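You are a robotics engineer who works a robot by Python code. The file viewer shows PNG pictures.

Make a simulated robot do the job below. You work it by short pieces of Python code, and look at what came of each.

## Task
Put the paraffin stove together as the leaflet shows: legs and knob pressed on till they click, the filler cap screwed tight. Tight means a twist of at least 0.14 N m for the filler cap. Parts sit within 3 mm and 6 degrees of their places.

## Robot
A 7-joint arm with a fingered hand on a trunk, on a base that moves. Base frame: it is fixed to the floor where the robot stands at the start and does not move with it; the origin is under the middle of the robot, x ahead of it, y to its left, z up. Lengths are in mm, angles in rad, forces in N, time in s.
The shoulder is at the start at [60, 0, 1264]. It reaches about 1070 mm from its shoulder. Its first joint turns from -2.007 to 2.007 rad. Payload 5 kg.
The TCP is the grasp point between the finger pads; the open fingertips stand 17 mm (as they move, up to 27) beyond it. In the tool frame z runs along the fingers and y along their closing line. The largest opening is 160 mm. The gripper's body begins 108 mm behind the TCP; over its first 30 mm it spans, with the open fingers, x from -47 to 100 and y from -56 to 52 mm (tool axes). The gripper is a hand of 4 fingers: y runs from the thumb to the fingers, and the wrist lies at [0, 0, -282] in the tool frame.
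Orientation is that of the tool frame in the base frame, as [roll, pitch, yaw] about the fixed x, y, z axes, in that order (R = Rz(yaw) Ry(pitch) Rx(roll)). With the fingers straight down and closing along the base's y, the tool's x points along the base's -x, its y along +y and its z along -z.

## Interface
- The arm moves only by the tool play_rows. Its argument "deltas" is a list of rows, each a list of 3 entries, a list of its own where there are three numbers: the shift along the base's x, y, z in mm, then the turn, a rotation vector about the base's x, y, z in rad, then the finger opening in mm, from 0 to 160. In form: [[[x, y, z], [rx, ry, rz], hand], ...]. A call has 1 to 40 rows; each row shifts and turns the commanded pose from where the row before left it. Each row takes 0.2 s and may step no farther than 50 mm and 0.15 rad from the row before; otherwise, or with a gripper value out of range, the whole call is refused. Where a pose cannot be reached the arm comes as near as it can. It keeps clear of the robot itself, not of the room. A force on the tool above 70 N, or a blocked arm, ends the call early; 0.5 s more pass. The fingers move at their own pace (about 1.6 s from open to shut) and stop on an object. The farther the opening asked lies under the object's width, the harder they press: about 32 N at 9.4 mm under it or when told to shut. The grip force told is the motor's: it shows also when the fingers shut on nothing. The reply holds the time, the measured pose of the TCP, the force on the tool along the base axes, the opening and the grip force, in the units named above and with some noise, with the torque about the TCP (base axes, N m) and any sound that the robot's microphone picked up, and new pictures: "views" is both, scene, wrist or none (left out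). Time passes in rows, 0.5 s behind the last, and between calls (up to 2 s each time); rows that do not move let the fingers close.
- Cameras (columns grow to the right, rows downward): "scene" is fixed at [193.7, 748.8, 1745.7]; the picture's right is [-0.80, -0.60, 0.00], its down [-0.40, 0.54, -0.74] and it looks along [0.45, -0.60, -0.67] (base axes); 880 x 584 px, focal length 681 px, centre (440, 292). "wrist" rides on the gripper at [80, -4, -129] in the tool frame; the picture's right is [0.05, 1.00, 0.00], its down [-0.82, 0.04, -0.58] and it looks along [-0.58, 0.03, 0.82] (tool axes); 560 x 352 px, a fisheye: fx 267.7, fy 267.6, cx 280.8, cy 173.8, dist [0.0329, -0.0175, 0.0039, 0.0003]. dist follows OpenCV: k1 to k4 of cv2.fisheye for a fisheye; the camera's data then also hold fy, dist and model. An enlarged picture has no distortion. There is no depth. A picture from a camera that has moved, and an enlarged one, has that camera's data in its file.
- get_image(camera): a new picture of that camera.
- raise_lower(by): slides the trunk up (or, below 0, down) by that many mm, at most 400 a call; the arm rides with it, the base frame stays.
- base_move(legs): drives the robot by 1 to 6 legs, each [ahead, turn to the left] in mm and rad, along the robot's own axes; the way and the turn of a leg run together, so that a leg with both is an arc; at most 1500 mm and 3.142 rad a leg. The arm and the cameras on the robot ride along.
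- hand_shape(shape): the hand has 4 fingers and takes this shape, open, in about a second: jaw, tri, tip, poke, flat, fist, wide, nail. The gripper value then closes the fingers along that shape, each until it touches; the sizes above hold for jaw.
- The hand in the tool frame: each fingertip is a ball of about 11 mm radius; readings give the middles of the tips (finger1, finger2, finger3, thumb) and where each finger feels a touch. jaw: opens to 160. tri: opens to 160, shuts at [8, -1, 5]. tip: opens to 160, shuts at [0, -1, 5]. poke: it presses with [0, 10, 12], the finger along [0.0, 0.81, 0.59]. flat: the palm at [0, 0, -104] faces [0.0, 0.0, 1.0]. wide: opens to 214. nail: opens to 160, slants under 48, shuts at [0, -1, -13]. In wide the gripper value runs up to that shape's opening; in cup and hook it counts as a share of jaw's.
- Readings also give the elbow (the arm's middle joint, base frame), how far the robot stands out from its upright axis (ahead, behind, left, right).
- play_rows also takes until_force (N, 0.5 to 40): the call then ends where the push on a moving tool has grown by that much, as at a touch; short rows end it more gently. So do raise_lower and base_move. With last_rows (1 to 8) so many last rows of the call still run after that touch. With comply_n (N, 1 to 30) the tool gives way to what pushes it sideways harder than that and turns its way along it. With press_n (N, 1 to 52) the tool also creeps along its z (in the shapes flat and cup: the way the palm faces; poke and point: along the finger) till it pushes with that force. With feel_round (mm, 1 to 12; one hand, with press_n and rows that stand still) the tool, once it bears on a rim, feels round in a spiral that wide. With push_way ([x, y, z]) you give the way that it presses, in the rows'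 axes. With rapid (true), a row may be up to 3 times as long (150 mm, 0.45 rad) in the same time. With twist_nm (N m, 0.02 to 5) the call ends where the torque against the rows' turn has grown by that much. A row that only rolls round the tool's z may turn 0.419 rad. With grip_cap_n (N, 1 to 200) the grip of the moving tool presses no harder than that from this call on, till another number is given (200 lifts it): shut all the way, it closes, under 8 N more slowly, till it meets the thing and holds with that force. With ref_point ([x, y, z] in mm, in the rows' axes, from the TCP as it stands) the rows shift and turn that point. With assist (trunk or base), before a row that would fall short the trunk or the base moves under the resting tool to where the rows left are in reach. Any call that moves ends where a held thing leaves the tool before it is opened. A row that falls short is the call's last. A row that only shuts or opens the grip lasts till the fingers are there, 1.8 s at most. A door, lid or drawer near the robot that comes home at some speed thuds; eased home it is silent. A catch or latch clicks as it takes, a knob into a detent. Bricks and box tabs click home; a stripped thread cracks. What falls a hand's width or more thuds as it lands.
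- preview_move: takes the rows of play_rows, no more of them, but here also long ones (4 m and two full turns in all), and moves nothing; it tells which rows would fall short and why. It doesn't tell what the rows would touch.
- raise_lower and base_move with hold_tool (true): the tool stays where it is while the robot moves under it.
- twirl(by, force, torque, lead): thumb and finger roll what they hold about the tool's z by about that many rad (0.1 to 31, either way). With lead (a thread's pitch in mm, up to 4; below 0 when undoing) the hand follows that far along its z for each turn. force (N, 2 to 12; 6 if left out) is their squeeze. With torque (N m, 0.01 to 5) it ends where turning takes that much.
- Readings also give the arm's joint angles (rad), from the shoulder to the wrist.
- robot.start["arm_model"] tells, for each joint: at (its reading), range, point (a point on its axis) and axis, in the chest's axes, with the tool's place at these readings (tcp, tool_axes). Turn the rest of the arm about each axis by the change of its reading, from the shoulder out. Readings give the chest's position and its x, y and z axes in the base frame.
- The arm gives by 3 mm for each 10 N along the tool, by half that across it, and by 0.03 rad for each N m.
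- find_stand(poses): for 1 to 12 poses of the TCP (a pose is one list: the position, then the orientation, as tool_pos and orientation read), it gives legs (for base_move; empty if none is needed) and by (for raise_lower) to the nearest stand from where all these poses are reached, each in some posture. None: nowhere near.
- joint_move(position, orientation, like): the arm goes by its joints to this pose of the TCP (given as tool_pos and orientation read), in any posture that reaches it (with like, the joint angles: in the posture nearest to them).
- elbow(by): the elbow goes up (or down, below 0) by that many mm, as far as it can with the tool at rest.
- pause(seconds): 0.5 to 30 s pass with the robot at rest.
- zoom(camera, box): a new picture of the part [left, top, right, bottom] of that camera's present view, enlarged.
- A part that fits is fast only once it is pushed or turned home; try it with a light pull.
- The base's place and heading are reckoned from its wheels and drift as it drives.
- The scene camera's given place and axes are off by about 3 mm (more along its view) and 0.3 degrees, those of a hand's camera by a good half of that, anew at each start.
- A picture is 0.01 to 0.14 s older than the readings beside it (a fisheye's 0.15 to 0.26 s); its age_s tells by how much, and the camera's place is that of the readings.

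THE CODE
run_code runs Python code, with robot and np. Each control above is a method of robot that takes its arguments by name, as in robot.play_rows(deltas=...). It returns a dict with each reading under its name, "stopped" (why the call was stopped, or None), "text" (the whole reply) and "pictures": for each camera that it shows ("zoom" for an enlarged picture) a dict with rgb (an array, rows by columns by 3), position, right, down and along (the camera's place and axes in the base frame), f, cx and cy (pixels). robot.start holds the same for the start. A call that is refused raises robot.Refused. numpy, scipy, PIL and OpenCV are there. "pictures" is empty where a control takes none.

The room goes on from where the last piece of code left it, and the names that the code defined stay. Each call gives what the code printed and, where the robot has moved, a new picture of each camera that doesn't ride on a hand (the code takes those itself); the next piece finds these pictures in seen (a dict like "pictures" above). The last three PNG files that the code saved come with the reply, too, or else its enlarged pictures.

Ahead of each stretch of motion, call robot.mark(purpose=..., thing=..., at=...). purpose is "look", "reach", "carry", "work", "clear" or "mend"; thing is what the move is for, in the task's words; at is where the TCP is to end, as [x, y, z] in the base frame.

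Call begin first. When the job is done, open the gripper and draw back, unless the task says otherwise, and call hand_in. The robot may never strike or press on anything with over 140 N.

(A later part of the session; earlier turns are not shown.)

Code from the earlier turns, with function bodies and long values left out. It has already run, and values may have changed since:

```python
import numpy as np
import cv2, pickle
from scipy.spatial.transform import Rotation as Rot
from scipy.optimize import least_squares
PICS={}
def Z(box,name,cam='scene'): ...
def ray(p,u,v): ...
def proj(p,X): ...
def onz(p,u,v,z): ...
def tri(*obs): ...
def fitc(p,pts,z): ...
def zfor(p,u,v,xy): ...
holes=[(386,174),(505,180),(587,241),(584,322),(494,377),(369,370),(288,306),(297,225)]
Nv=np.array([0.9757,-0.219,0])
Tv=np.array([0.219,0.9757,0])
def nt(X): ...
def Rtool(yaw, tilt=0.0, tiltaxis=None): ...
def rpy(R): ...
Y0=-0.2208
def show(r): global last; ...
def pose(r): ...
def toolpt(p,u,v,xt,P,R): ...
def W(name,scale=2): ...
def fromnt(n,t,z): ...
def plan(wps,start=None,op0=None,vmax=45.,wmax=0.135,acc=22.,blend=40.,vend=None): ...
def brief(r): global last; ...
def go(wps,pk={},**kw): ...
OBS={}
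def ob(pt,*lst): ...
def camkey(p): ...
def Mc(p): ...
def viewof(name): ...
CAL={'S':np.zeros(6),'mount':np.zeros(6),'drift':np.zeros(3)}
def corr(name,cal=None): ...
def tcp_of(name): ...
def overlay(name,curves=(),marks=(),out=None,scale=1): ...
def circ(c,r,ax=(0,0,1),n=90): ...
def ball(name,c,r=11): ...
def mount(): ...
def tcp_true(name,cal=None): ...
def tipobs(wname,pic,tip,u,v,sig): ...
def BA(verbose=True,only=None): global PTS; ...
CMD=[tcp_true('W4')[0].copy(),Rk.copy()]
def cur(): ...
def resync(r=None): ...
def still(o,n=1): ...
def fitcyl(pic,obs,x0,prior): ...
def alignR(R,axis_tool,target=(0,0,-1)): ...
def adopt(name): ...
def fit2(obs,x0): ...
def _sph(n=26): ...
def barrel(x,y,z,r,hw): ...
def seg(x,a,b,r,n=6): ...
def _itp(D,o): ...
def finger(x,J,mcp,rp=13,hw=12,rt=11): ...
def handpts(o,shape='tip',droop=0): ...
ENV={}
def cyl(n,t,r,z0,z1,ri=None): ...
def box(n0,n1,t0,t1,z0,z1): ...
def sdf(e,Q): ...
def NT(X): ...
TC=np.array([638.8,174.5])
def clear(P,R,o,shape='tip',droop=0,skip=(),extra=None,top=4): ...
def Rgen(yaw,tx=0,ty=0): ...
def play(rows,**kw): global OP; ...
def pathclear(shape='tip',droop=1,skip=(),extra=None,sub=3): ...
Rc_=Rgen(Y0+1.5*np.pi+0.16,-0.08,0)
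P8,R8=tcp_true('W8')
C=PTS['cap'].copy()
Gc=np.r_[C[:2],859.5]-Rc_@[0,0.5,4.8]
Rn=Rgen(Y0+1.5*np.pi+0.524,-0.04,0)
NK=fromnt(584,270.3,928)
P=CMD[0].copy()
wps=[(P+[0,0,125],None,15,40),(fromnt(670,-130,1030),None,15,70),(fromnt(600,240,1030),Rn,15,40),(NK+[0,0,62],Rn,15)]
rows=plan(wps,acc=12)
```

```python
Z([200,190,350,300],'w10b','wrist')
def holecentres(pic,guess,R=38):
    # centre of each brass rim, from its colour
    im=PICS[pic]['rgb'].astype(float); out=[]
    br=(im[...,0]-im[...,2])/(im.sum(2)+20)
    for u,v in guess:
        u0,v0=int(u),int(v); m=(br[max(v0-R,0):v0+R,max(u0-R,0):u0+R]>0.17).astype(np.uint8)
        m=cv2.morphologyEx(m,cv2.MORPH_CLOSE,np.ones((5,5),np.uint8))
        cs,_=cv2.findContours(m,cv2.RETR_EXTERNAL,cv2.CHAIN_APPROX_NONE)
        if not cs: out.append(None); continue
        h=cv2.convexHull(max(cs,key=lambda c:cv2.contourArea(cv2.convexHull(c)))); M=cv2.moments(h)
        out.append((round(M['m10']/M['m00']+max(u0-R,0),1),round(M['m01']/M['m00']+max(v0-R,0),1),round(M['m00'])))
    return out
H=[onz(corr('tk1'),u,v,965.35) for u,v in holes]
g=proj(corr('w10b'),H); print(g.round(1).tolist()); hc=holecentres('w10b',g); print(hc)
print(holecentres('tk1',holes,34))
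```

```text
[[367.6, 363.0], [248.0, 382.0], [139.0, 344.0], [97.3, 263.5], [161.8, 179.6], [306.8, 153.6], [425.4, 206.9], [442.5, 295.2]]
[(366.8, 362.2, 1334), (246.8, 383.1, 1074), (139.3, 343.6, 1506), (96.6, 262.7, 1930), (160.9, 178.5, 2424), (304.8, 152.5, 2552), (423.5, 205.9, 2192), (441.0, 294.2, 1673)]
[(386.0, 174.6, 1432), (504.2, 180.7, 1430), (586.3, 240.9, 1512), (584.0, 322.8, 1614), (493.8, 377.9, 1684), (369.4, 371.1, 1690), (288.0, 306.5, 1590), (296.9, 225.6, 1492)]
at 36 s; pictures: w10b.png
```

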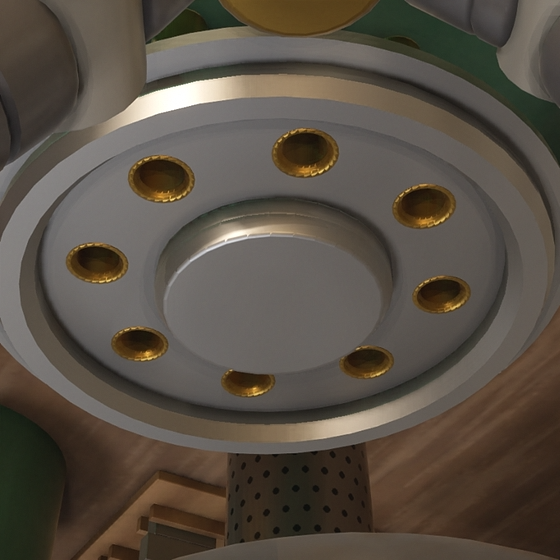

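```python
tkc=holecentres('tk1',holes,34)
for i in range(8):
    OBS['h%d'%i]=[o for o in OBS.get('h%d'%i,[]) if o[0]!='tk1']+[('tk1',*tkc[i][:2])]
    if i!=1: ob('h%d'%i,('w10b',*hc[i][:2]))
ob('neck',('w10a',264.5,233.5),('h10',422,446),('tk2',329,274))
BA(only=['neck']+['h%d'%i for i in range(8)])
P10,R10=tcp_true('W10'); print(P10,CMD[0])
def fitbody(obs,x0,prior,radii):
    """obs: (pic,u,v,h,key); x = top centre(3), tilt(2), then free radii/heights"""
    def res(x):
        ax=np.array([x[3],x[4],1]); ax/=np.linalg.norm(ax); o=[]
        for pic,u,v,k in obs:
            h,r=radii(x)[k]; c=x[:3]+ax*h; oo,d=ray(CP[pic],u,v); X=oo+d*((c-oo)@ax)/(d@ax); o.append((np.linalg.norm(X-c)-r)/(0.12 if pic[0]=='w' else 0.2))
        return np.r_[o,(x-x0)/prior]
    CP={p:corr(p) for p in {o[0] for o in obs}}
    return least_squares(res,x0)
obs=[('w10a',u,v,'top') for u,v in [(171,420),(390,420),(280,327),(200,360),(362,358),(200,478),(360,480),(280,510)]]
obs+=[('w10a',u,v,'bot') for u,v in [(275,241),(220,254),(185,284),(330,254),(366,284)]]
obs+=[('w10a',u,v,'ch') for u,v in [(278,306),(215,322),(178,358),(340,322),(385,362),(402,400),(163,420)]]
obs+=[('h10',u,v,'bot') for u,v in [(417,380),(385,372),(365,355),(450,373)]]+[('h10',u,v,'top') for u,v in [(420,249),(420,321),(365,285),(475,285)]]
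s=fitbody(obs,np.r_[P10+[0,0,1],0,0,14.2,20,1.5,15.6],np.array([3,3,3,.1,.1,1,1,.7,.3]),lambda x:{'top':(0,x[5]),'bot':(-x[6],x[8]),'ch':(-x[7],x[8])})
print(s.x.round(3).tolist(),np.abs(s.fun).max()); x=s.x; ax=np.array([x[3],x[4],1]);ax/=np.linalg.norm(ax)
for pic in('w10a','h10'): overlay(pic,[circ(x[:3],x[5],ax),circ(x[:3]-ax*x[6],x[8],ax),circ(PTS['neck'],9.5)],scale=2 if pic[0]=='w' else 1)
print('cap bottom',x[:3]-ax*x[6],'in tool',R10.T@(x[:3]-ax*x[6]-P10),R10.T@-ax)
```

```text
rms px 0.80 bad [('t1', 'tc1', array([-0.9, -3.2])), ('t2', 'lt2', array([-0.2,  3.1])), ('w0b', 'tabFR', array([0.3, 4. ])), ('w2b', 'wb1', array([3.4, 1.4]))]
S [-0.6911, -1.4669, 0.8696, 0.0046, -0.0011, -0.0005]
mount [0.3756, 1.4412, 0.4241, 0.0008, -0.0048, 0.0008]
w5 [0.4816, -0.5212, 0.3555, 0.0005, -0.0004, 0.0]
w6 [-0.5417, 0.3586, 0.2979, -0.0013, -0.0001, 0.0005]
w8 [-1.2998, -0.0995, 1.2878, 0.0006, -0.0001, -0.0023]
neck [629.7  135.24 926.35] [584.78 269.86 926.35] [0.7  0.83 1.29]
h0 [698.59   4.17 965.16] [680.7  157.06 965.16] [0.61 0.61 0.8 ]
h1 [669.32 -14.26 965.11] [656.18 132.67 965.11] [0.62 0.6  0.82]
h2 [635.48  -6.39 965.1 ] [621.44 132.93 965.1 ] [0.56 0.61 0.79]
h3 [617.05  22.93 965.09] [597.03 157.5  965.09] [0.56 0.64 0.79]
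h4 [624.88  56.6  965.15] [597.3  192.07 965.15] [0.58 0.66 0.8 ]
h5 [654.12  74.98 965.22] [621.8  216.41 965.22] [0.61 0.66 0.82]
h6 [687.13  68.24 966.33] [655.49 217.06 966.33] [3.68 5.49 6.08]
h7 [706.22  37.86 965.17] [680.77 191.6  965.17] [0.64 0.63 0.81]
[630.27 137.94 988.68] [629.   135.84 990.  ]
[629.962, 136.88, 991.118, 0.014, -0.04, 14.012, 20.469, 2.373, 15.445] 3.488978647160428
cap bottom [629.68 137.71 970.67] in tool [-0.15 -1.3  17.98] [ 0.04 -0.04  1.  ]
at 36 s; pictures: w10a_o.png, h10_o.png
```

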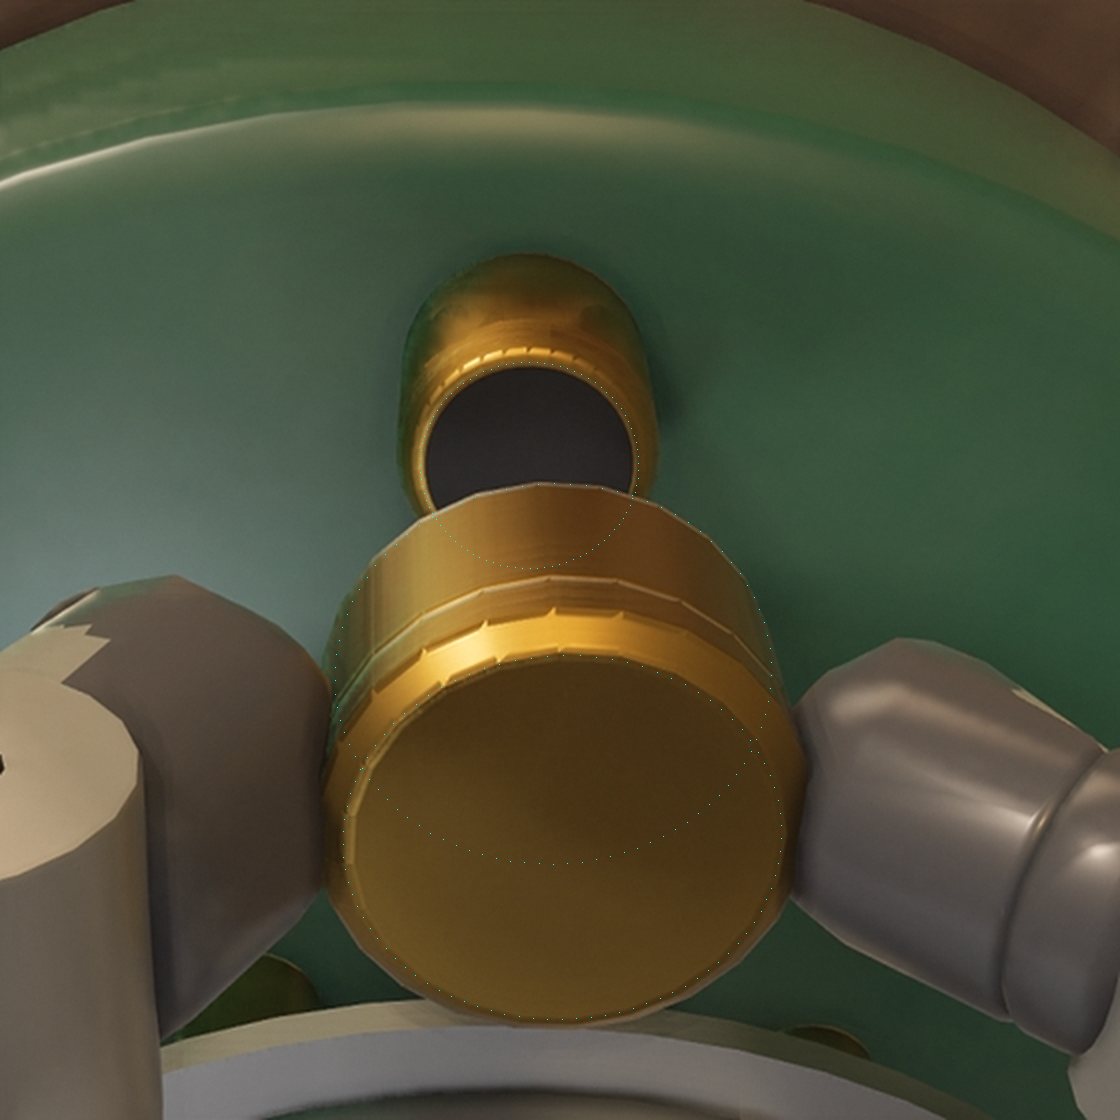

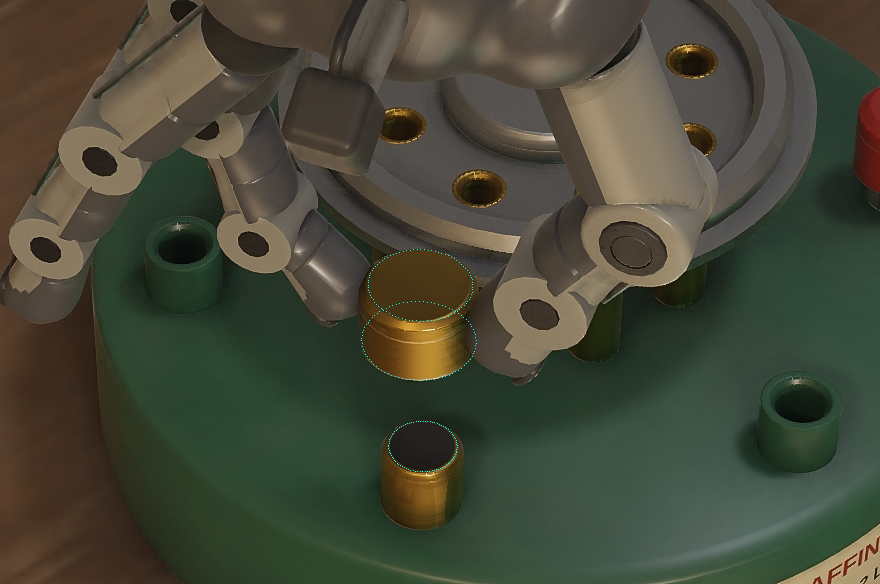

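```python
Cb=R10.T@(x[:3]-ax*x[6]-P10); Ca=R10.T@-ax
adopt('W10')
Rp=alignR(CMD[1],Ca); NK=PTS['neck'].copy()
Pp=NK+[0,0,3]-Rp@Cb
rows=plan([(Pp+[0,0,12],Rp,15),(Pp,Rp,15)],vmax=14,acc=7,vend=4); print(pathclear(droop=1))
r=play(rows,grip_cap_n=10)
r=play([[[0,0,-2.],[0,0,0],15]]*11,until_force=3)
print('cap bottom',(CMD[0]+CMD[1]@Cb))
Z([400,300,510,400],'h11')
```

```text
[(2.8, 6, 'neck', 'thtip'), (18.6, 4, 'plate', 'th'), (20.5, 6, 'sockA', 'f3tip')]
time_s: 37.9 | tool_pos: [629.6, 133.8, 948.1] | orientation: [3.1, 0.036, 1.87] | contact_force: [0.1, -0.5, -0.3] | moment: [-0.03, 0.01, 0.01] | grip_width: 29.2 | finger_force: 9.9 | fingertips: [[29.9, 95.0, 5.4], [-0.1, 21.8, 5.1], [-29.7, 95.3, 4.0], [0.2, -27.9, 3.6]] | touch: [-, [1.8, 13.9, 3.8], -, [1.3, -17.1, 3.2]] | joint angles: [-0.848, 0.499, 0.035, 2.283, -0.283, 0.384, 0.304] | joints allow a turn about the tool's z of: [4.014, -4.014]
   meas-cmd [-0.43 -2.4   0.76] [0.002, -0.003, 0.0]
time_s: 40.0 | tool_pos: [631.5, 133.1, 936.7] | orientation: [3.099, 0.036, 1.871] | contact_force: [-0.4, -0.3, 0.7] | moment: [0.03, -0.02, -0.01] | grip_width: 29.6 | finger_force: 10.3 | fingertips: [[29.9, 95.0, 5.4], [-0.3, 20.9, 4.9], [-29.7, 95.3, 4.0], [0.2, -27.9, 3.6]] | touch: [-, [-0.1, 13.4, 4.5], -, [1.6, -17.9, 3.1]] | joint angles: [-0.855, 0.532, 0.026, 2.279, -0.281, 0.351, 0.319] | joints allow a turn about the tool's z of: [4.014, -4.014] | stopped in row 8: the force on the tool changed by as much as was asked; the commanded pose now lies on the row's line, as far along as the tool got
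cap bottom [629.7  135.24 918.71]
at 40 s; pictures: scene, h11.png
```

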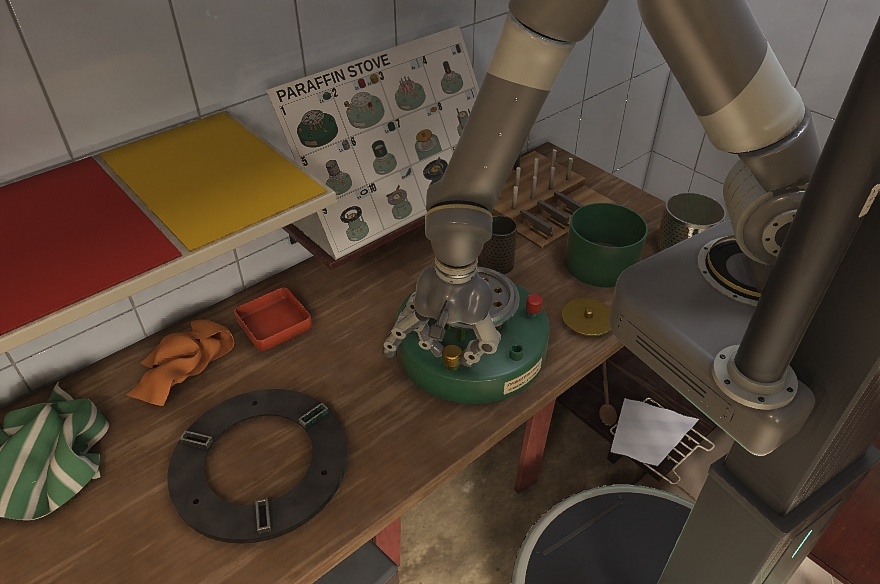

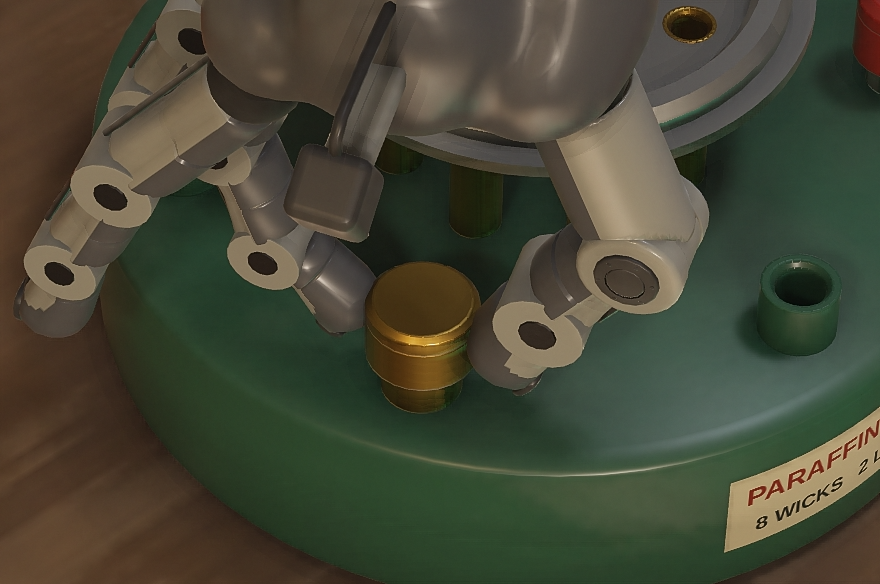

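```python
for a in(0.6,0.3,0,-0.1,-0.2,-0.3,-0.4):
    print(a,clear(CMD[0],Rot.from_rotvec([0,0,a]).as_matrix()@CMD[1],28,droop=1,skip=('neck',),top=3))
robot.mark(purpose='work',thing='filler cap',at=[float(v) for v in CMD[0]])
r=robot.twirl(by=12.,force=8,torque=0.08,lead=2.5); show(r)
Z([400,300,510,400],'h12')
```

```text
0.6 [(-2.2, 'plate', 'th'), (14.9, 'tank', 'f2tip'), (53.9, 'sockB', 'th')]
0.3 [(12.8, 'plate', 'th'), (14.9, 'tank', 'f2tip'), (39.8, 'sockA', 'f3tip')]
0 [(12.4, 'sockA', 'f3tip'), (14.9, 'tank', 'f2tip'), (20.6, 'plate', 'th')]
-0.1 [(6.3, 'sockA', 'f3tip'), (14.9, 'tank', 'f2tip'), (16.9, 'plate', 'f3')]
-0.2 [(4.6, 'sockA', 'f3tip'), (12.1, 'plate', 'f3'), (14.9, 'tank', 'f2tip')]
-0.3 [(3.2, 'plate', 'f3'), (4.6, 'sockA', 'f3tip'), (14.9, 'tank', 'f2tip')]
-0.4 [(-5.9, 'plate', 'f3'), (5.1, 'sockA', 'f3tip'), (14.9, 'tank', 'f2tip')]
time_s: 52.0
tool_pos: [631.4, 133.1, 936.8]
orientation: [3.088, 0.025, 1.49]
contact_force: [-0.3, -0.4, -0.5]
mean force: [0.2, 0.82, 0.06]
moment: [0.02, 0.02, -0.02]
grip_width: 40.3
finger_force: 0.1
shape: tip
fingertips: [[29.6, 124.0, -15.3], [0.1, 30.4, 5.5], [-29.7, 124.5, -14.4], [0.3, -32.7, 4.3]]
joint angles: [-0.942, 0.534, -0.065, 2.274, -0.147, 0.353, 0.579]
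elbow: [469.8, 68.5, 1576.7]
trunk travel left (down, up): [-872.0, 118.0]
robot x, y, heading: [219.4, -37.3, -0.354]
stands out: [472.0, 302.0, 410.0, 345.0]
chest position: [217.8, -37.5, 1263.0]
chest axes: [[0.9386, -0.3451, 0.0], [0.3451, 0.9386, -0.0002], [0.0001, 0.0002, 1.0]]
fingers rolled: 0.367
strokes: 2
stopped: the twist at the wrist rose to the torque asked for
at 52 s; pictures: scene, h12.png
```

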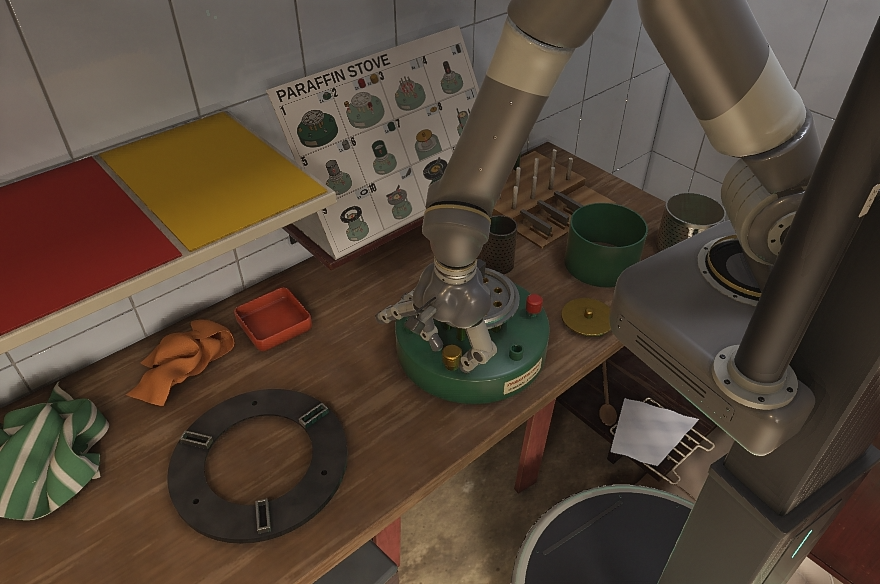

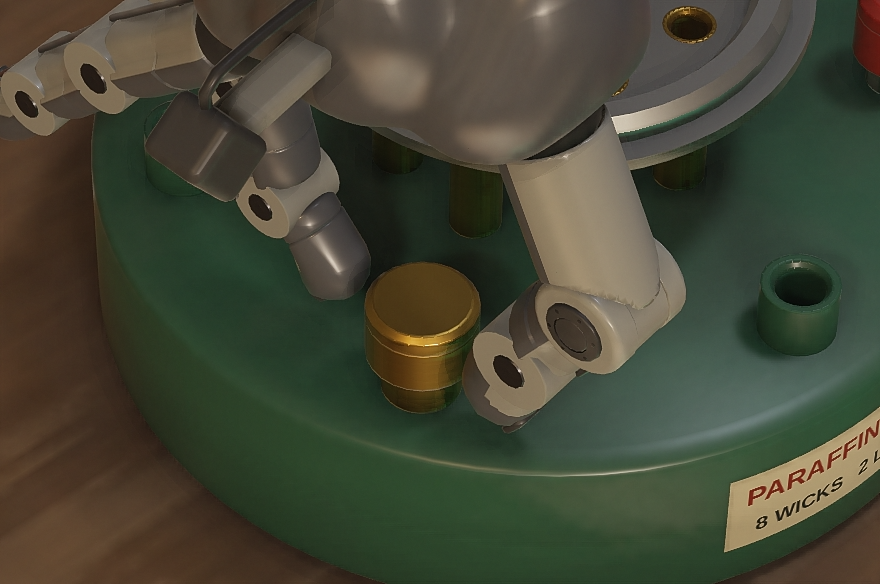

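```python
resync(r); OP=40.
ENV['plate']=cyl(*TC,80,960,966); ENV['platering']=cyl(*TC,73,966,975)
CAPC=np.r_[PTS['neck'][:2],932.5]   # centre of the pinch on the cap
YN=Y0+1.5*np.pi+0.524
def cappose(a,ty,tx=-0.04,z=0):
    R=Rgen(YN+a,tx,ty); return CAPC+[0,0,z]-R@[0,-1.3,4.5],R
print(Rgen(YN,0,0.3)[:,2]@Nv,Rgen(YN,0,0.3)[:,2]@Tv)
for ty in(0,-0.2,-0.4,-0.5,-0.6,-0.7,-0.8,-0.9,-1.0):
    ok=[];lim={}
    for a in np.arange(-1.6,1.6,0.04):
        c=min(clear(*cappose(a,ty,z=-3),29,droop=1,skip=('neck',),top=1)[0],clear(*cappose(a,ty,z=-3),41,droop=0,skip=('neck',),top=1)[0],clear(*cappose(a,ty,z=-3),35,droop=0.5,skip=('neck',),top=1)[0]); lim[round(a,2)]=c
        if c[0]>2.5: ok.append(round(a,2))
    if ok:
        seg_=np.split(np.array(ok),np.where(np.diff(ok)>0.05)[0]+1); s_=max(seg_,key=len)
        print(ty,s_[0],s_[-1],round(s_[-1]-s_[0],2),lim.get(round(s_[0]-0.04,2)),lim.get(round(s_[-1]+0.04,2)))
Z([400,250,547,348],'tk3'); print(holecentres('tk3',holes,34))
```

```text
-0.1478578891248524 0.25586324605938093
0 -0.08 0.48 0.56 (1.9, 'sockA', 'f3tip') (1.1, 'plate', 'th')
-0.2 -0.36 0.6 0.96 (-1.0, 'plate', 'f3') (1.1, 'plate', 'th')
-0.4 -0.4 0.68 1.08 (2.4, 'plate', 'f3tip') (2.3, 'plate', 'th')
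-0.5 -0.44 0.76 1.2 (-0.0, 'plate', 'f3tip') (0.9, 'plate', 'th')
-0.6 -0.36 0.8 1.16 (1.5, 'tank', 'f1tip') (1.9, 'plate', 'th')
-0.7 -0.28 0.88 1.16 (1.9, 'tank', 'f1tip') (1.4, 'plate', 'th')
-0.8 -0.24 0.96 1.2 (1.5, 'tank', 'f1tip') (1.8, 'plate', 'th')
-0.9 -0.2 1.04 1.24 (1.6, 'tank', 'f1tip') (0.2, 'plate', 'th')
-1.0 -0.16 1.08 1.24 (2.0, 'tank', 'f1tip') (0.6, 'plate', 'th')
[(396.8, 144.3, 34), (512.0, 181.2, 921), (586.4, 240.8, 1504), (583.9, 322.6, 1597), (514.5, 388.2, 70), None, None, None]
at 52 s; pictures: tk3.png
```

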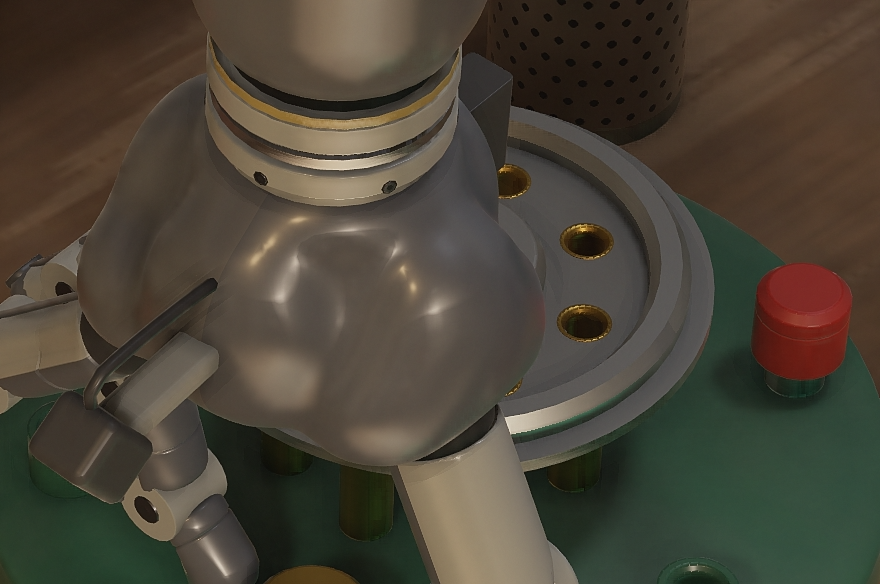

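```python
W('W13'); Z([220,90,340,210],'w13a','wrist'); Z([180,230,380,330],'w13b','wrist')
print(nt(zfor(corr('h12'),423,301,PTS['neck'][:2])),nt(zfor(corr('h11'),423,301,PTS['neck'][:2])))
H=[PTS['h%d'%i] for i in range(8)]; H[6]=onz(corr('tk1'),*tkc[6][:2],965.17); PTS['h6']=H[6]
print(proj(corr('w13b'),H).round(0).tolist())
```

```text
[584.74 269.82 937.78] [584.74 269.82 937.78]
[[506.0, 327.0], [412.0, 358.0], [313.0, 354.0], [253.0, 314.0], [275.0, 251.0], [385.0, 205.0], [509.0, 215.0], [552.0, 270.0]]
at 52 s; pictures: W13.png, w13a.png, w13b.png
```

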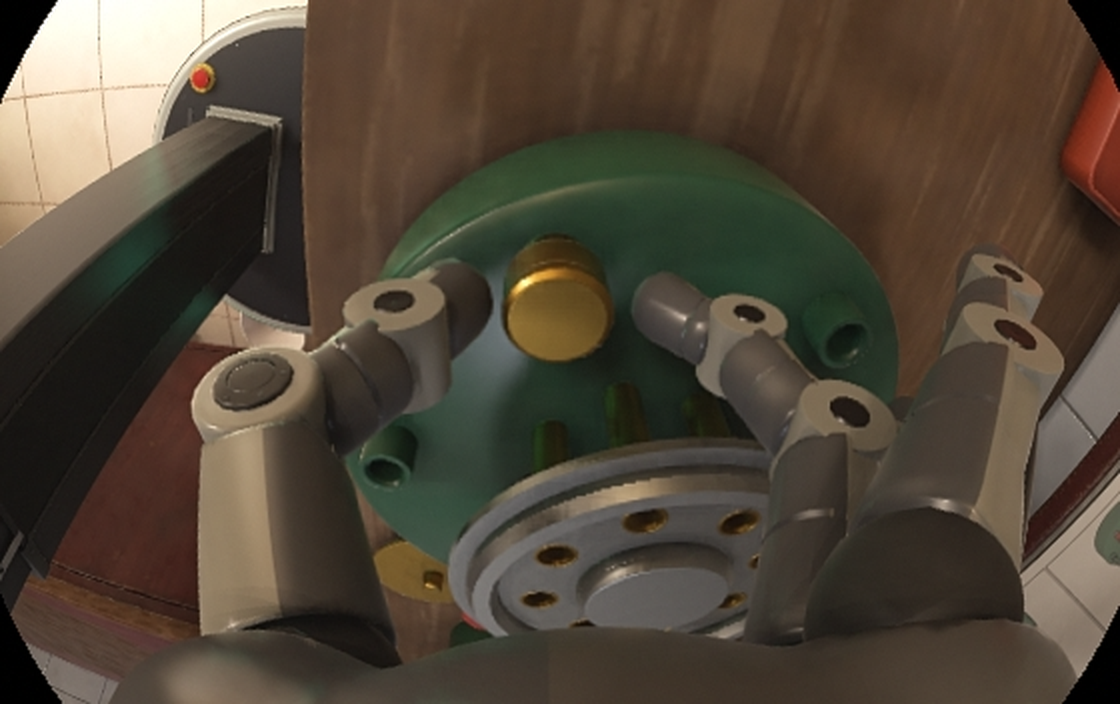

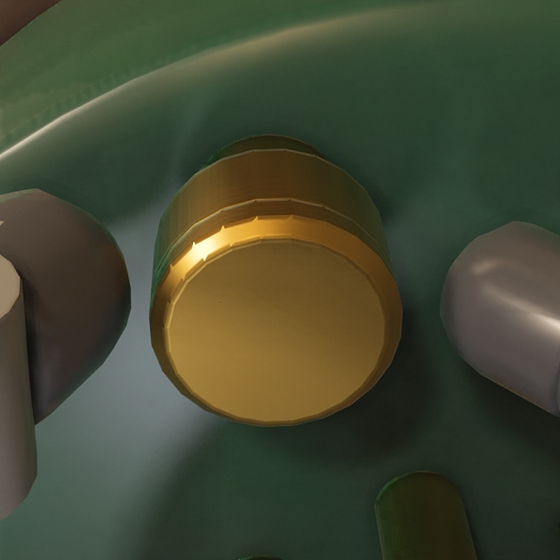

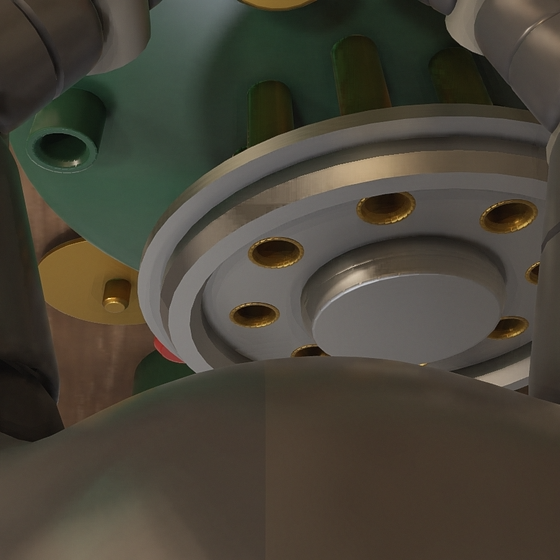

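```python
def anchor(view,obs,sig=1.2):
    """obs: (pic,u,v,X); fits the view's own small pose error against known points"""
    s6=np.array([1.2,1.2,1.2,.0012,.0012,.0012])
    def res(x):
        cal=dict(CAL); cal[view]=x*s6
        return np.concatenate([x]+[(proj(corr(p,cal),X)[0]-[u,v])/(sig*(0.5 if p[0]=='W' else 1)) for p,u,v,X in obs])
    s=least_squares(res,np.zeros(6),loss='soft_l1',f_scale=2.); CAL[view]=s.x*s6
    print('anchor',view,CAL[view].round(4).tolist(),'max px %.1f'%(np.abs(s.fun[6:]).max()*sig))
capT=np.r_[PTS['neck'][:2],937.9]
anchor('w13',[('w13b',254,314,H[3]),('w13b',276,253,H[4]),('w13b',385,208,H[5]),('w13b',509,216,H[6]),('w13a',275,330,capT)])
P13,R13=tcp_true('W13'); print(P13,CMD[0],R13.T@(capT-P13))
for n,o in {'sockB':[('w13b',61,150),('tk2',645,234)],'sockA':[('W13',846/2-.25,343/2-.25),('tk2',129,102)],'spreader':[('w13b',113,303),('h6',793,459),('w2c',160,238)]}.items():
    X,e=tri(*[(corr(p),u,v) for p,u,v in o]); PTS[n]=X; print(n,X,nt(X),e)
CMD[0]=P13.copy(); CMD[1]=R13.copy()
CAPC=np.r_[PTS['neck'][:2],931.0]
A0,A1,TY=0.70,-0.40,-0.5
ENV['cap']=cyl(*nt(PTS['neck'])[:2],15.6,917,938)
wps=[(*cappose(a,ty),42,0) for a,ty in zip(np.linspace(-0.25,A0,6),np.linspace(-0.1,TY,6))]
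rows=plan(wps,wmax=0.147,acc=30); print(len(rows),pathclear(droop=0,skip=('neck',)))
def stroke(a0,a1,z0,o=15,lead=2.5,n=9):
    s=np.linspace(0,1,n+1); s=0.35*(0.5-0.5*np.cos(np.pi*s))+0.65*s
    ps=[cappose(a0+(a1-a0)*u,TY,z=z0-(a0-a1)*u*lead/2/np.pi) for u in s]
    return [[list(map(float,ps[i+1][0]-ps[i][0])),list(map(float,Rot.from_matrix(ps[i+1][1]@ps[i][1].T).as_rotvec())),float(o)] for i in range(n)]
print(robot.preview_move(deltas=rows+stroke(A0,A1,0))['text'])
```

```text
anchor w13 [0.1893, 0.8043, -0.1347, -0.0001, -0.0002, -0.0008] max px 1.4
[631.04 136.12 935.53] [631.4 133.1 936.8] [-1.04 -1.14 -2.41]
sockB [555.98  53.78 922.56] [530.7  174.23 922.56] [0.31, 0.31]
sockA [742.79 101.15 913.09] [702.59 261.37 913.09] [0.56, 0.56]
spreader [ 524.25 -158.31  862.92] [546.18 -39.66 862.92] [1.47, 0.49, 1.14]
10 [(3.6, 1, 'cap', 'thtip'), (3.8, 1, 'plate', 'f3'), (9.2, 1, 'platering', 'f3'), (12.6, 2, 'tank', 'thtip')]
every row is in reach
fingertips at the last pose, as now bent (base frame): [[758.0, 156.0, 939.0], [660.0, 129.0, 932.0], [751.0, 104.0, 968.0], [597.0, 136.0, 931.0]]
at 52 s; pictures: scene
```

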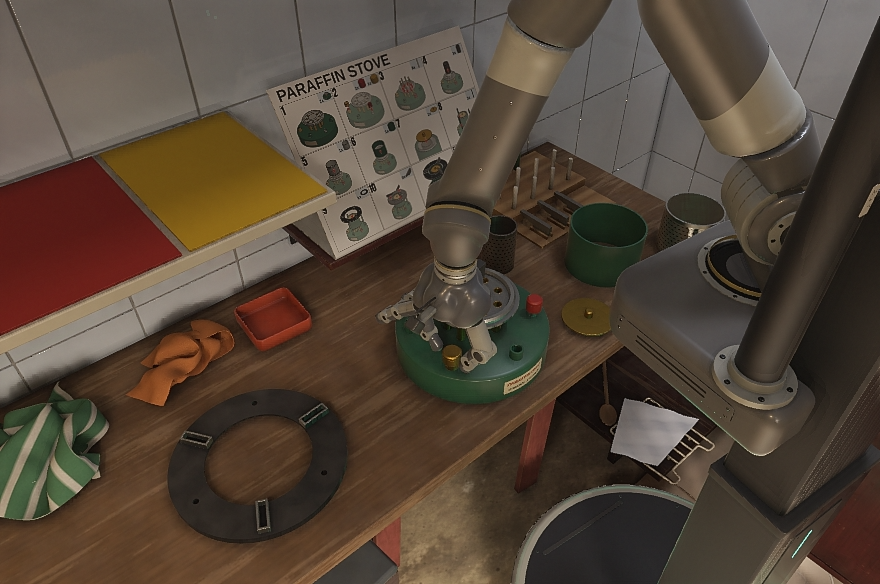

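```python
PTS['sockA']=onz(corr('tk2'),129,102,922.6)
r=play(rows)
r=play(still(15,1),grip_cap_n=18)
r=play(stroke(A0,A1,0),twist_nm=0.17)
Z([410,320,490,390],'h14'); W('W14')
```

```text
time_s: 54.5 | tool_pos: [628.5, 135.0, 935.9] | orientation: [3.094, 0.494, 2.553] | contact_force: [0.4, 0.0, 0.9] | moment: [-0.02, 0.03, -0.01] | grip_width: 42.1 | finger_force: 0.1 | fingertips: [[29.6, 124.0, -15.3], [0.5, 31.3, 7.2], [-29.9, 125.1, -14.2], [-0.2, -33.6, 4.4]] | joint angles: [-1.819, 0.717, -0.665, 2.396, -0.846, 0.12, 0.733] | joints allow a turn about the tool's z of: [1.047, -4.189]
   meas-cmd [ 0.01 -2.36  0.9 ] [0.005, 0.004, 0.002]
time_s: 55.8 | tool_pos: [627.3, 134.0, 934.8] | orientation: [3.096, 0.5, 2.552] | contact_force: [1.5, -0.5, 0.7] | mean force: [0.38, -0.58, 0.18] | moment: [-0.01, 0.02, -0.02] | grip_width: 28.2 | finger_force: 18.1 | fingertips: [[30.5, 110.4, -3.2], [0.7, 21.3, 5.9], [-30.2, 109.7, -2.8], [-0.3, -27.1, 3.2]] | touch: [-, [0.5, 14.7, 3.8], -, [-1.5, -16.8, 3.0]] | joint angles: [-1.822, 0.723, -0.667, 2.396, -0.843, 0.119, 0.737] | joints allow a turn about the tool's z of: [1.047, -4.189]
   meas-cmd [-1.19 -3.36 -0.2 ] [-0.0, -0.0, -0.0]
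time_s: 58.0 | tool_pos: [630.1, 135.0, 935.0] | orientation: [3.097, 0.499, 1.451] | contact_force: [-1.3, -2.5, -0.7] | moment: [-0.01, 0.02, 0.03] | grip_width: 27.5 | finger_force: 18.3 | fingertips: [[30.6, 94.8, 3.9], [0.7, 21.3, 5.9], [-29.5, 94.3, 4.0], [-0.3, -27.1, 3.2]] | touch: [-, [-0.5, 15.1, 4.0], -, [-1.4, -16.4, 3.2]] | joint angles: [-1.407, 0.775, -0.368, 1.983, -0.38, 0.909, 0.724] | joints allow a turn about the tool's z of: [2.443, -4.189]
   meas-cmd [-0.94 -2.28  0.44] [0.001, 0.001, -0.002]
at 58 s; pictures: scene, h14.png, W14.png
```

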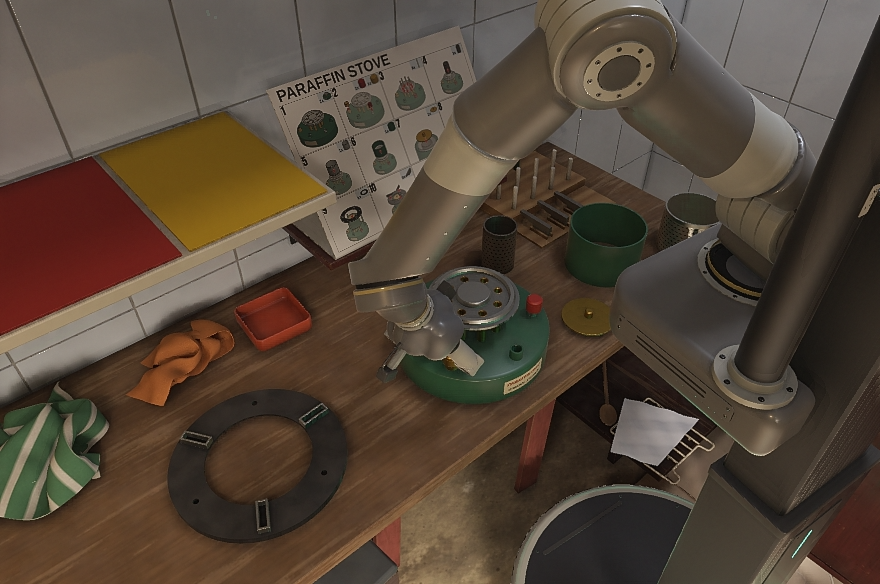

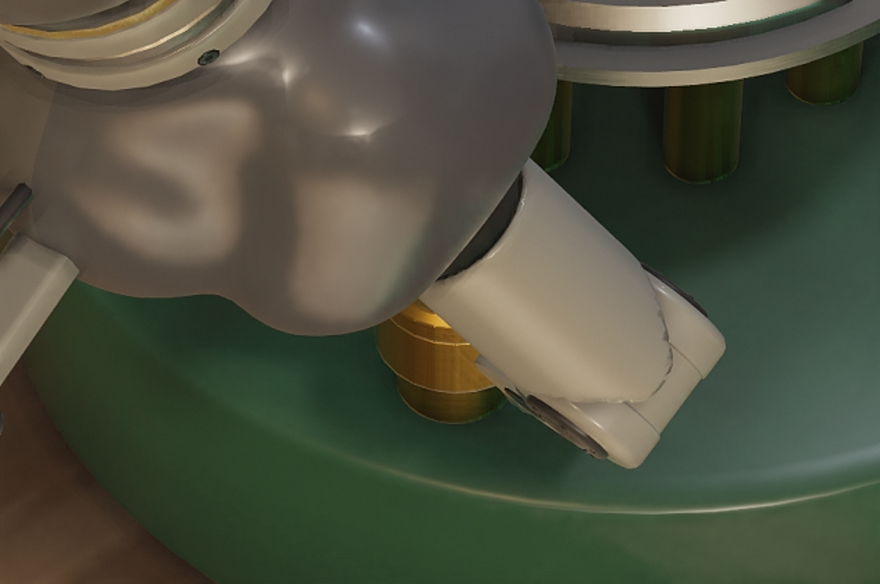

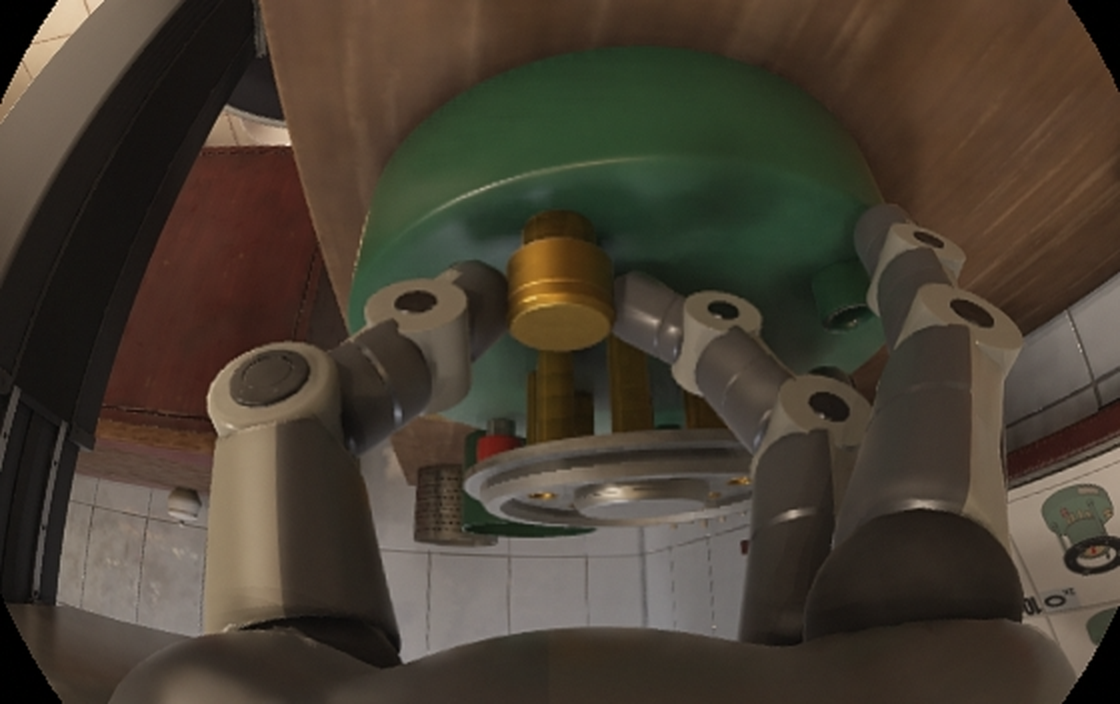

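```python
Z([240,95,320,185],'w14a','wrist')
zc=-(A0-A1)*2.5/2/np.pi; turned=0.37+1.1; k=14
def regrip(z):
    wps=[(*cappose(a,TY,z=z),42,0) for a in np.linspace(curA(),A0,7)[1:]]
    return still(42,1)+plan(wps,op0=42,wmax=0.149,acc=45)+still(15,1)
def curA():
    y=CMD[1][:,1]; return (np.arctan2(y[1],y[0])-np.pi/2-YN+np.pi)%(2*np.pi)-np.pi
print(curA())
for i in range(2):
    r=play(regrip(zc),grip_cap_n=18)
    r=play(stroke(A0,A1,zc),twist_nm=0.17)
    k+=1; Z([240,95,320,185],'w%da'%k,'wrist')
    if r['stopped']: break
    zc-=(A0-A1)*2.5/2/np.pi; turned+=1.1
print(turned)
```

```text
-0.40000000000000036
time_s: 63.2 | tool_pos: [627.1, 134.6, 934.9] | orientation: [3.098, 0.494, 2.554] | contact_force: [-1.4, -0.8, -0.8] | moment: [0.01, 0.01, -0.02] | grip_width: 27.9 | finger_force: 17.7 | fingertips: [[30.6, 94.8, 3.9], [0.7, 21.3, 5.9], [-30.0, 97.2, 3.0], [0.7, -26.1, 3.5]] | touch: [-, [-0.4, 14.7, 3.3], -, [-1.2, -16.7, 3.0]] | joint angles: [-1.81, 0.716, -0.656, 2.396, -0.867, 0.126, 0.75] | joints allow a turn about the tool's z of: [1.047, -4.189]
   meas-cmd [-1.39 -2.76  0.34] [0.002, 0.006, 0.001]
time_s: 65.5 | tool_pos: [630.4, 134.6, 934.3] | orientation: [3.095, 0.498, 1.454] | contact_force: [-0.2, -2.1, -0.6] | moment: [0.01, 0.04, 0.01] | grip_width: 27.7 | finger_force: 17.9 | fingertips: [[30.0, 95.1, 4.2], [0.7, 21.3, 5.9], [-30.1, 95.5, 3.7], [0.7, -26.1, 3.5]] | touch: [-, [-0.5, 14.8, 4.5], -, [-1.7, -16.8, 2.6]] | joint angles: [-1.398, 0.773, -0.356, 1.981, -0.393, 0.913, 0.735] | joints allow a turn about the tool's z of: [2.443, -4.189]
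   meas-cmd [-0.64 -2.68  0.18] [0.001, -0.001, 0.002]
time_s: 70.0 | tool_pos: [628.2, 134.4, 934.9] | orientation: [3.097, 0.496, 2.558] | contact_force: [0.8, -0.7, 0.1] | moment: [-0.02, 0.02, -0.04] | grip_width: 28.3 | finger_force: 17.5 | fingertips: [[30.3, 109.5, -3.6], [0.4, 21.9, 4.6], [-30.1, 107.5, -1.6], [0.7, -26.1, 3.5]] | touch: [-, [-0.3, 15.0, 4.2], -, [-0.6, -17.3, 4.0]] | joint angles: [-1.808, 0.717, -0.653, 2.396, -0.895, 0.124, 0.777] | joints allow a turn about the tool's z of: [1.047, -4.189]
   meas-cmd [-0.29 -2.96  0.78] [0.001, 0.003, 0.005]
time_s: 72.3 | tool_pos: [629.0, 134.9, 935.0] | orientation: [3.099, 0.498, 1.458] | contact_force: [-2.4, -3.3, 0.7] | moment: [0.01, 0.0, 0.01] | grip_width: 27.6 | finger_force: 18.0 | fingertips: [[30.0, 94.3, 4.3], [-0.4, 21.9, 5.4], [-29.9, 94.7, 5.3], [0.7, -26.1, 3.5]] | touch: [-, [-0.3, 14.4, 3.4], -, [-0.3, -16.7, 3.0]] | joint angles: [-1.386, 0.77, -0.342, 1.983, -0.408, 0.911, 0.745] | joints allow a turn about the tool's z of: [2.443, -4.189]
   meas-cmd [-2.04 -2.38  1.32] [0.002, 0.002, 0.004]
3.6700000000000004
at 72 s; pictures: scene, w14a.png, w15a.png, w16a.png
```

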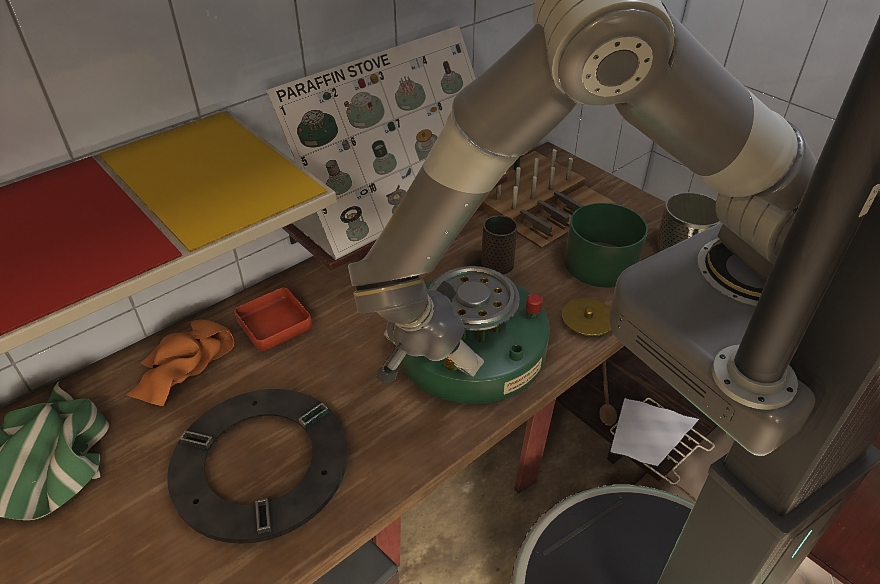

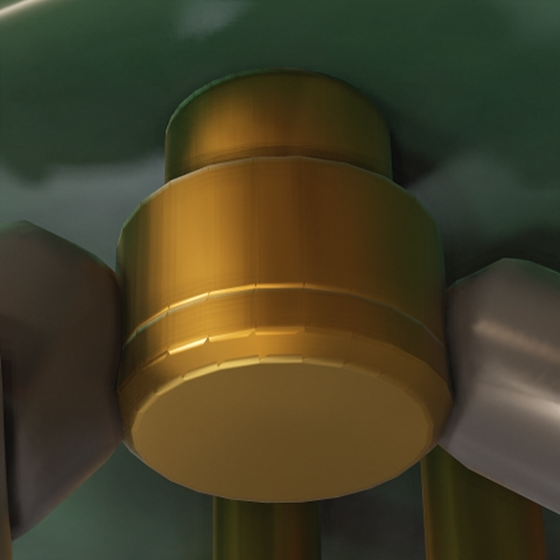

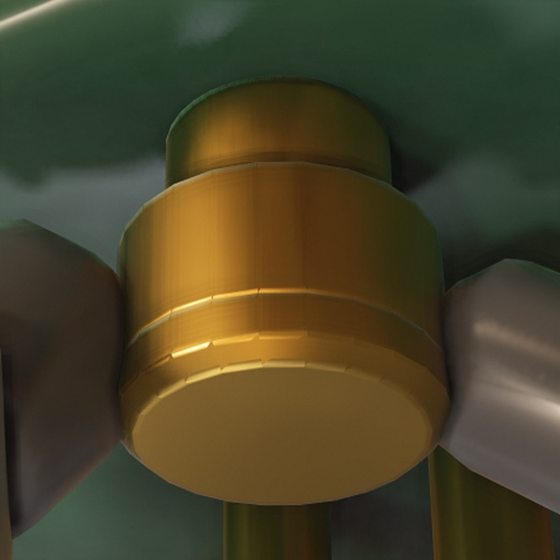

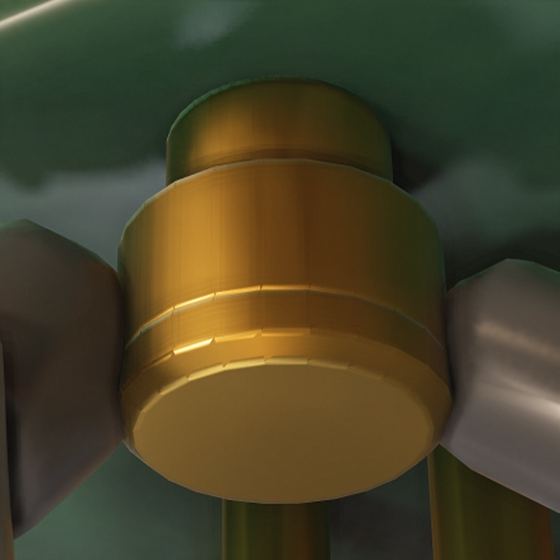

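```python
Z([400,250,547,348],'tk4'); print(holecentres('tk4',holes,34)); print(tkc)
print([nt(onz(corr('tk4'),*h[:2],965.17)-onz(corr('tk1'),*g[:2],965.17))[:2].round(2).tolist() for h,g in zip(holecentres('tk4',holes,34),tkc) if h])
```

```text
[(386.0, 174.5, 1428), (504.1, 180.7, 1432), (586.3, 240.9, 1509), (583.9, 322.7, 1606), (493.8, 377.9, 1682), (369.3, 371.0, 1670), (310.5, 306.4, 121), (316.3, 219.4, 148)]
[(386.0, 174.6, 1432), (504.2, 180.7, 1430), (586.3, 240.9, 1512), (584.0, 322.8, 1614), (493.8, 377.9, 1684), (369.4, 371.1, 1690), (288.0, 306.5, 1590), (296.9, 225.6, 1492)]
[[0.03, -0.03], [0.02, 0.02], [0.0, 0.0], [0.05, -0.01], [0.0, 0.0], [0.05, -0.01], [-4.13, -4.84], [-1.64, -6.02]]
at 72 s; pictures: tk4.png
```

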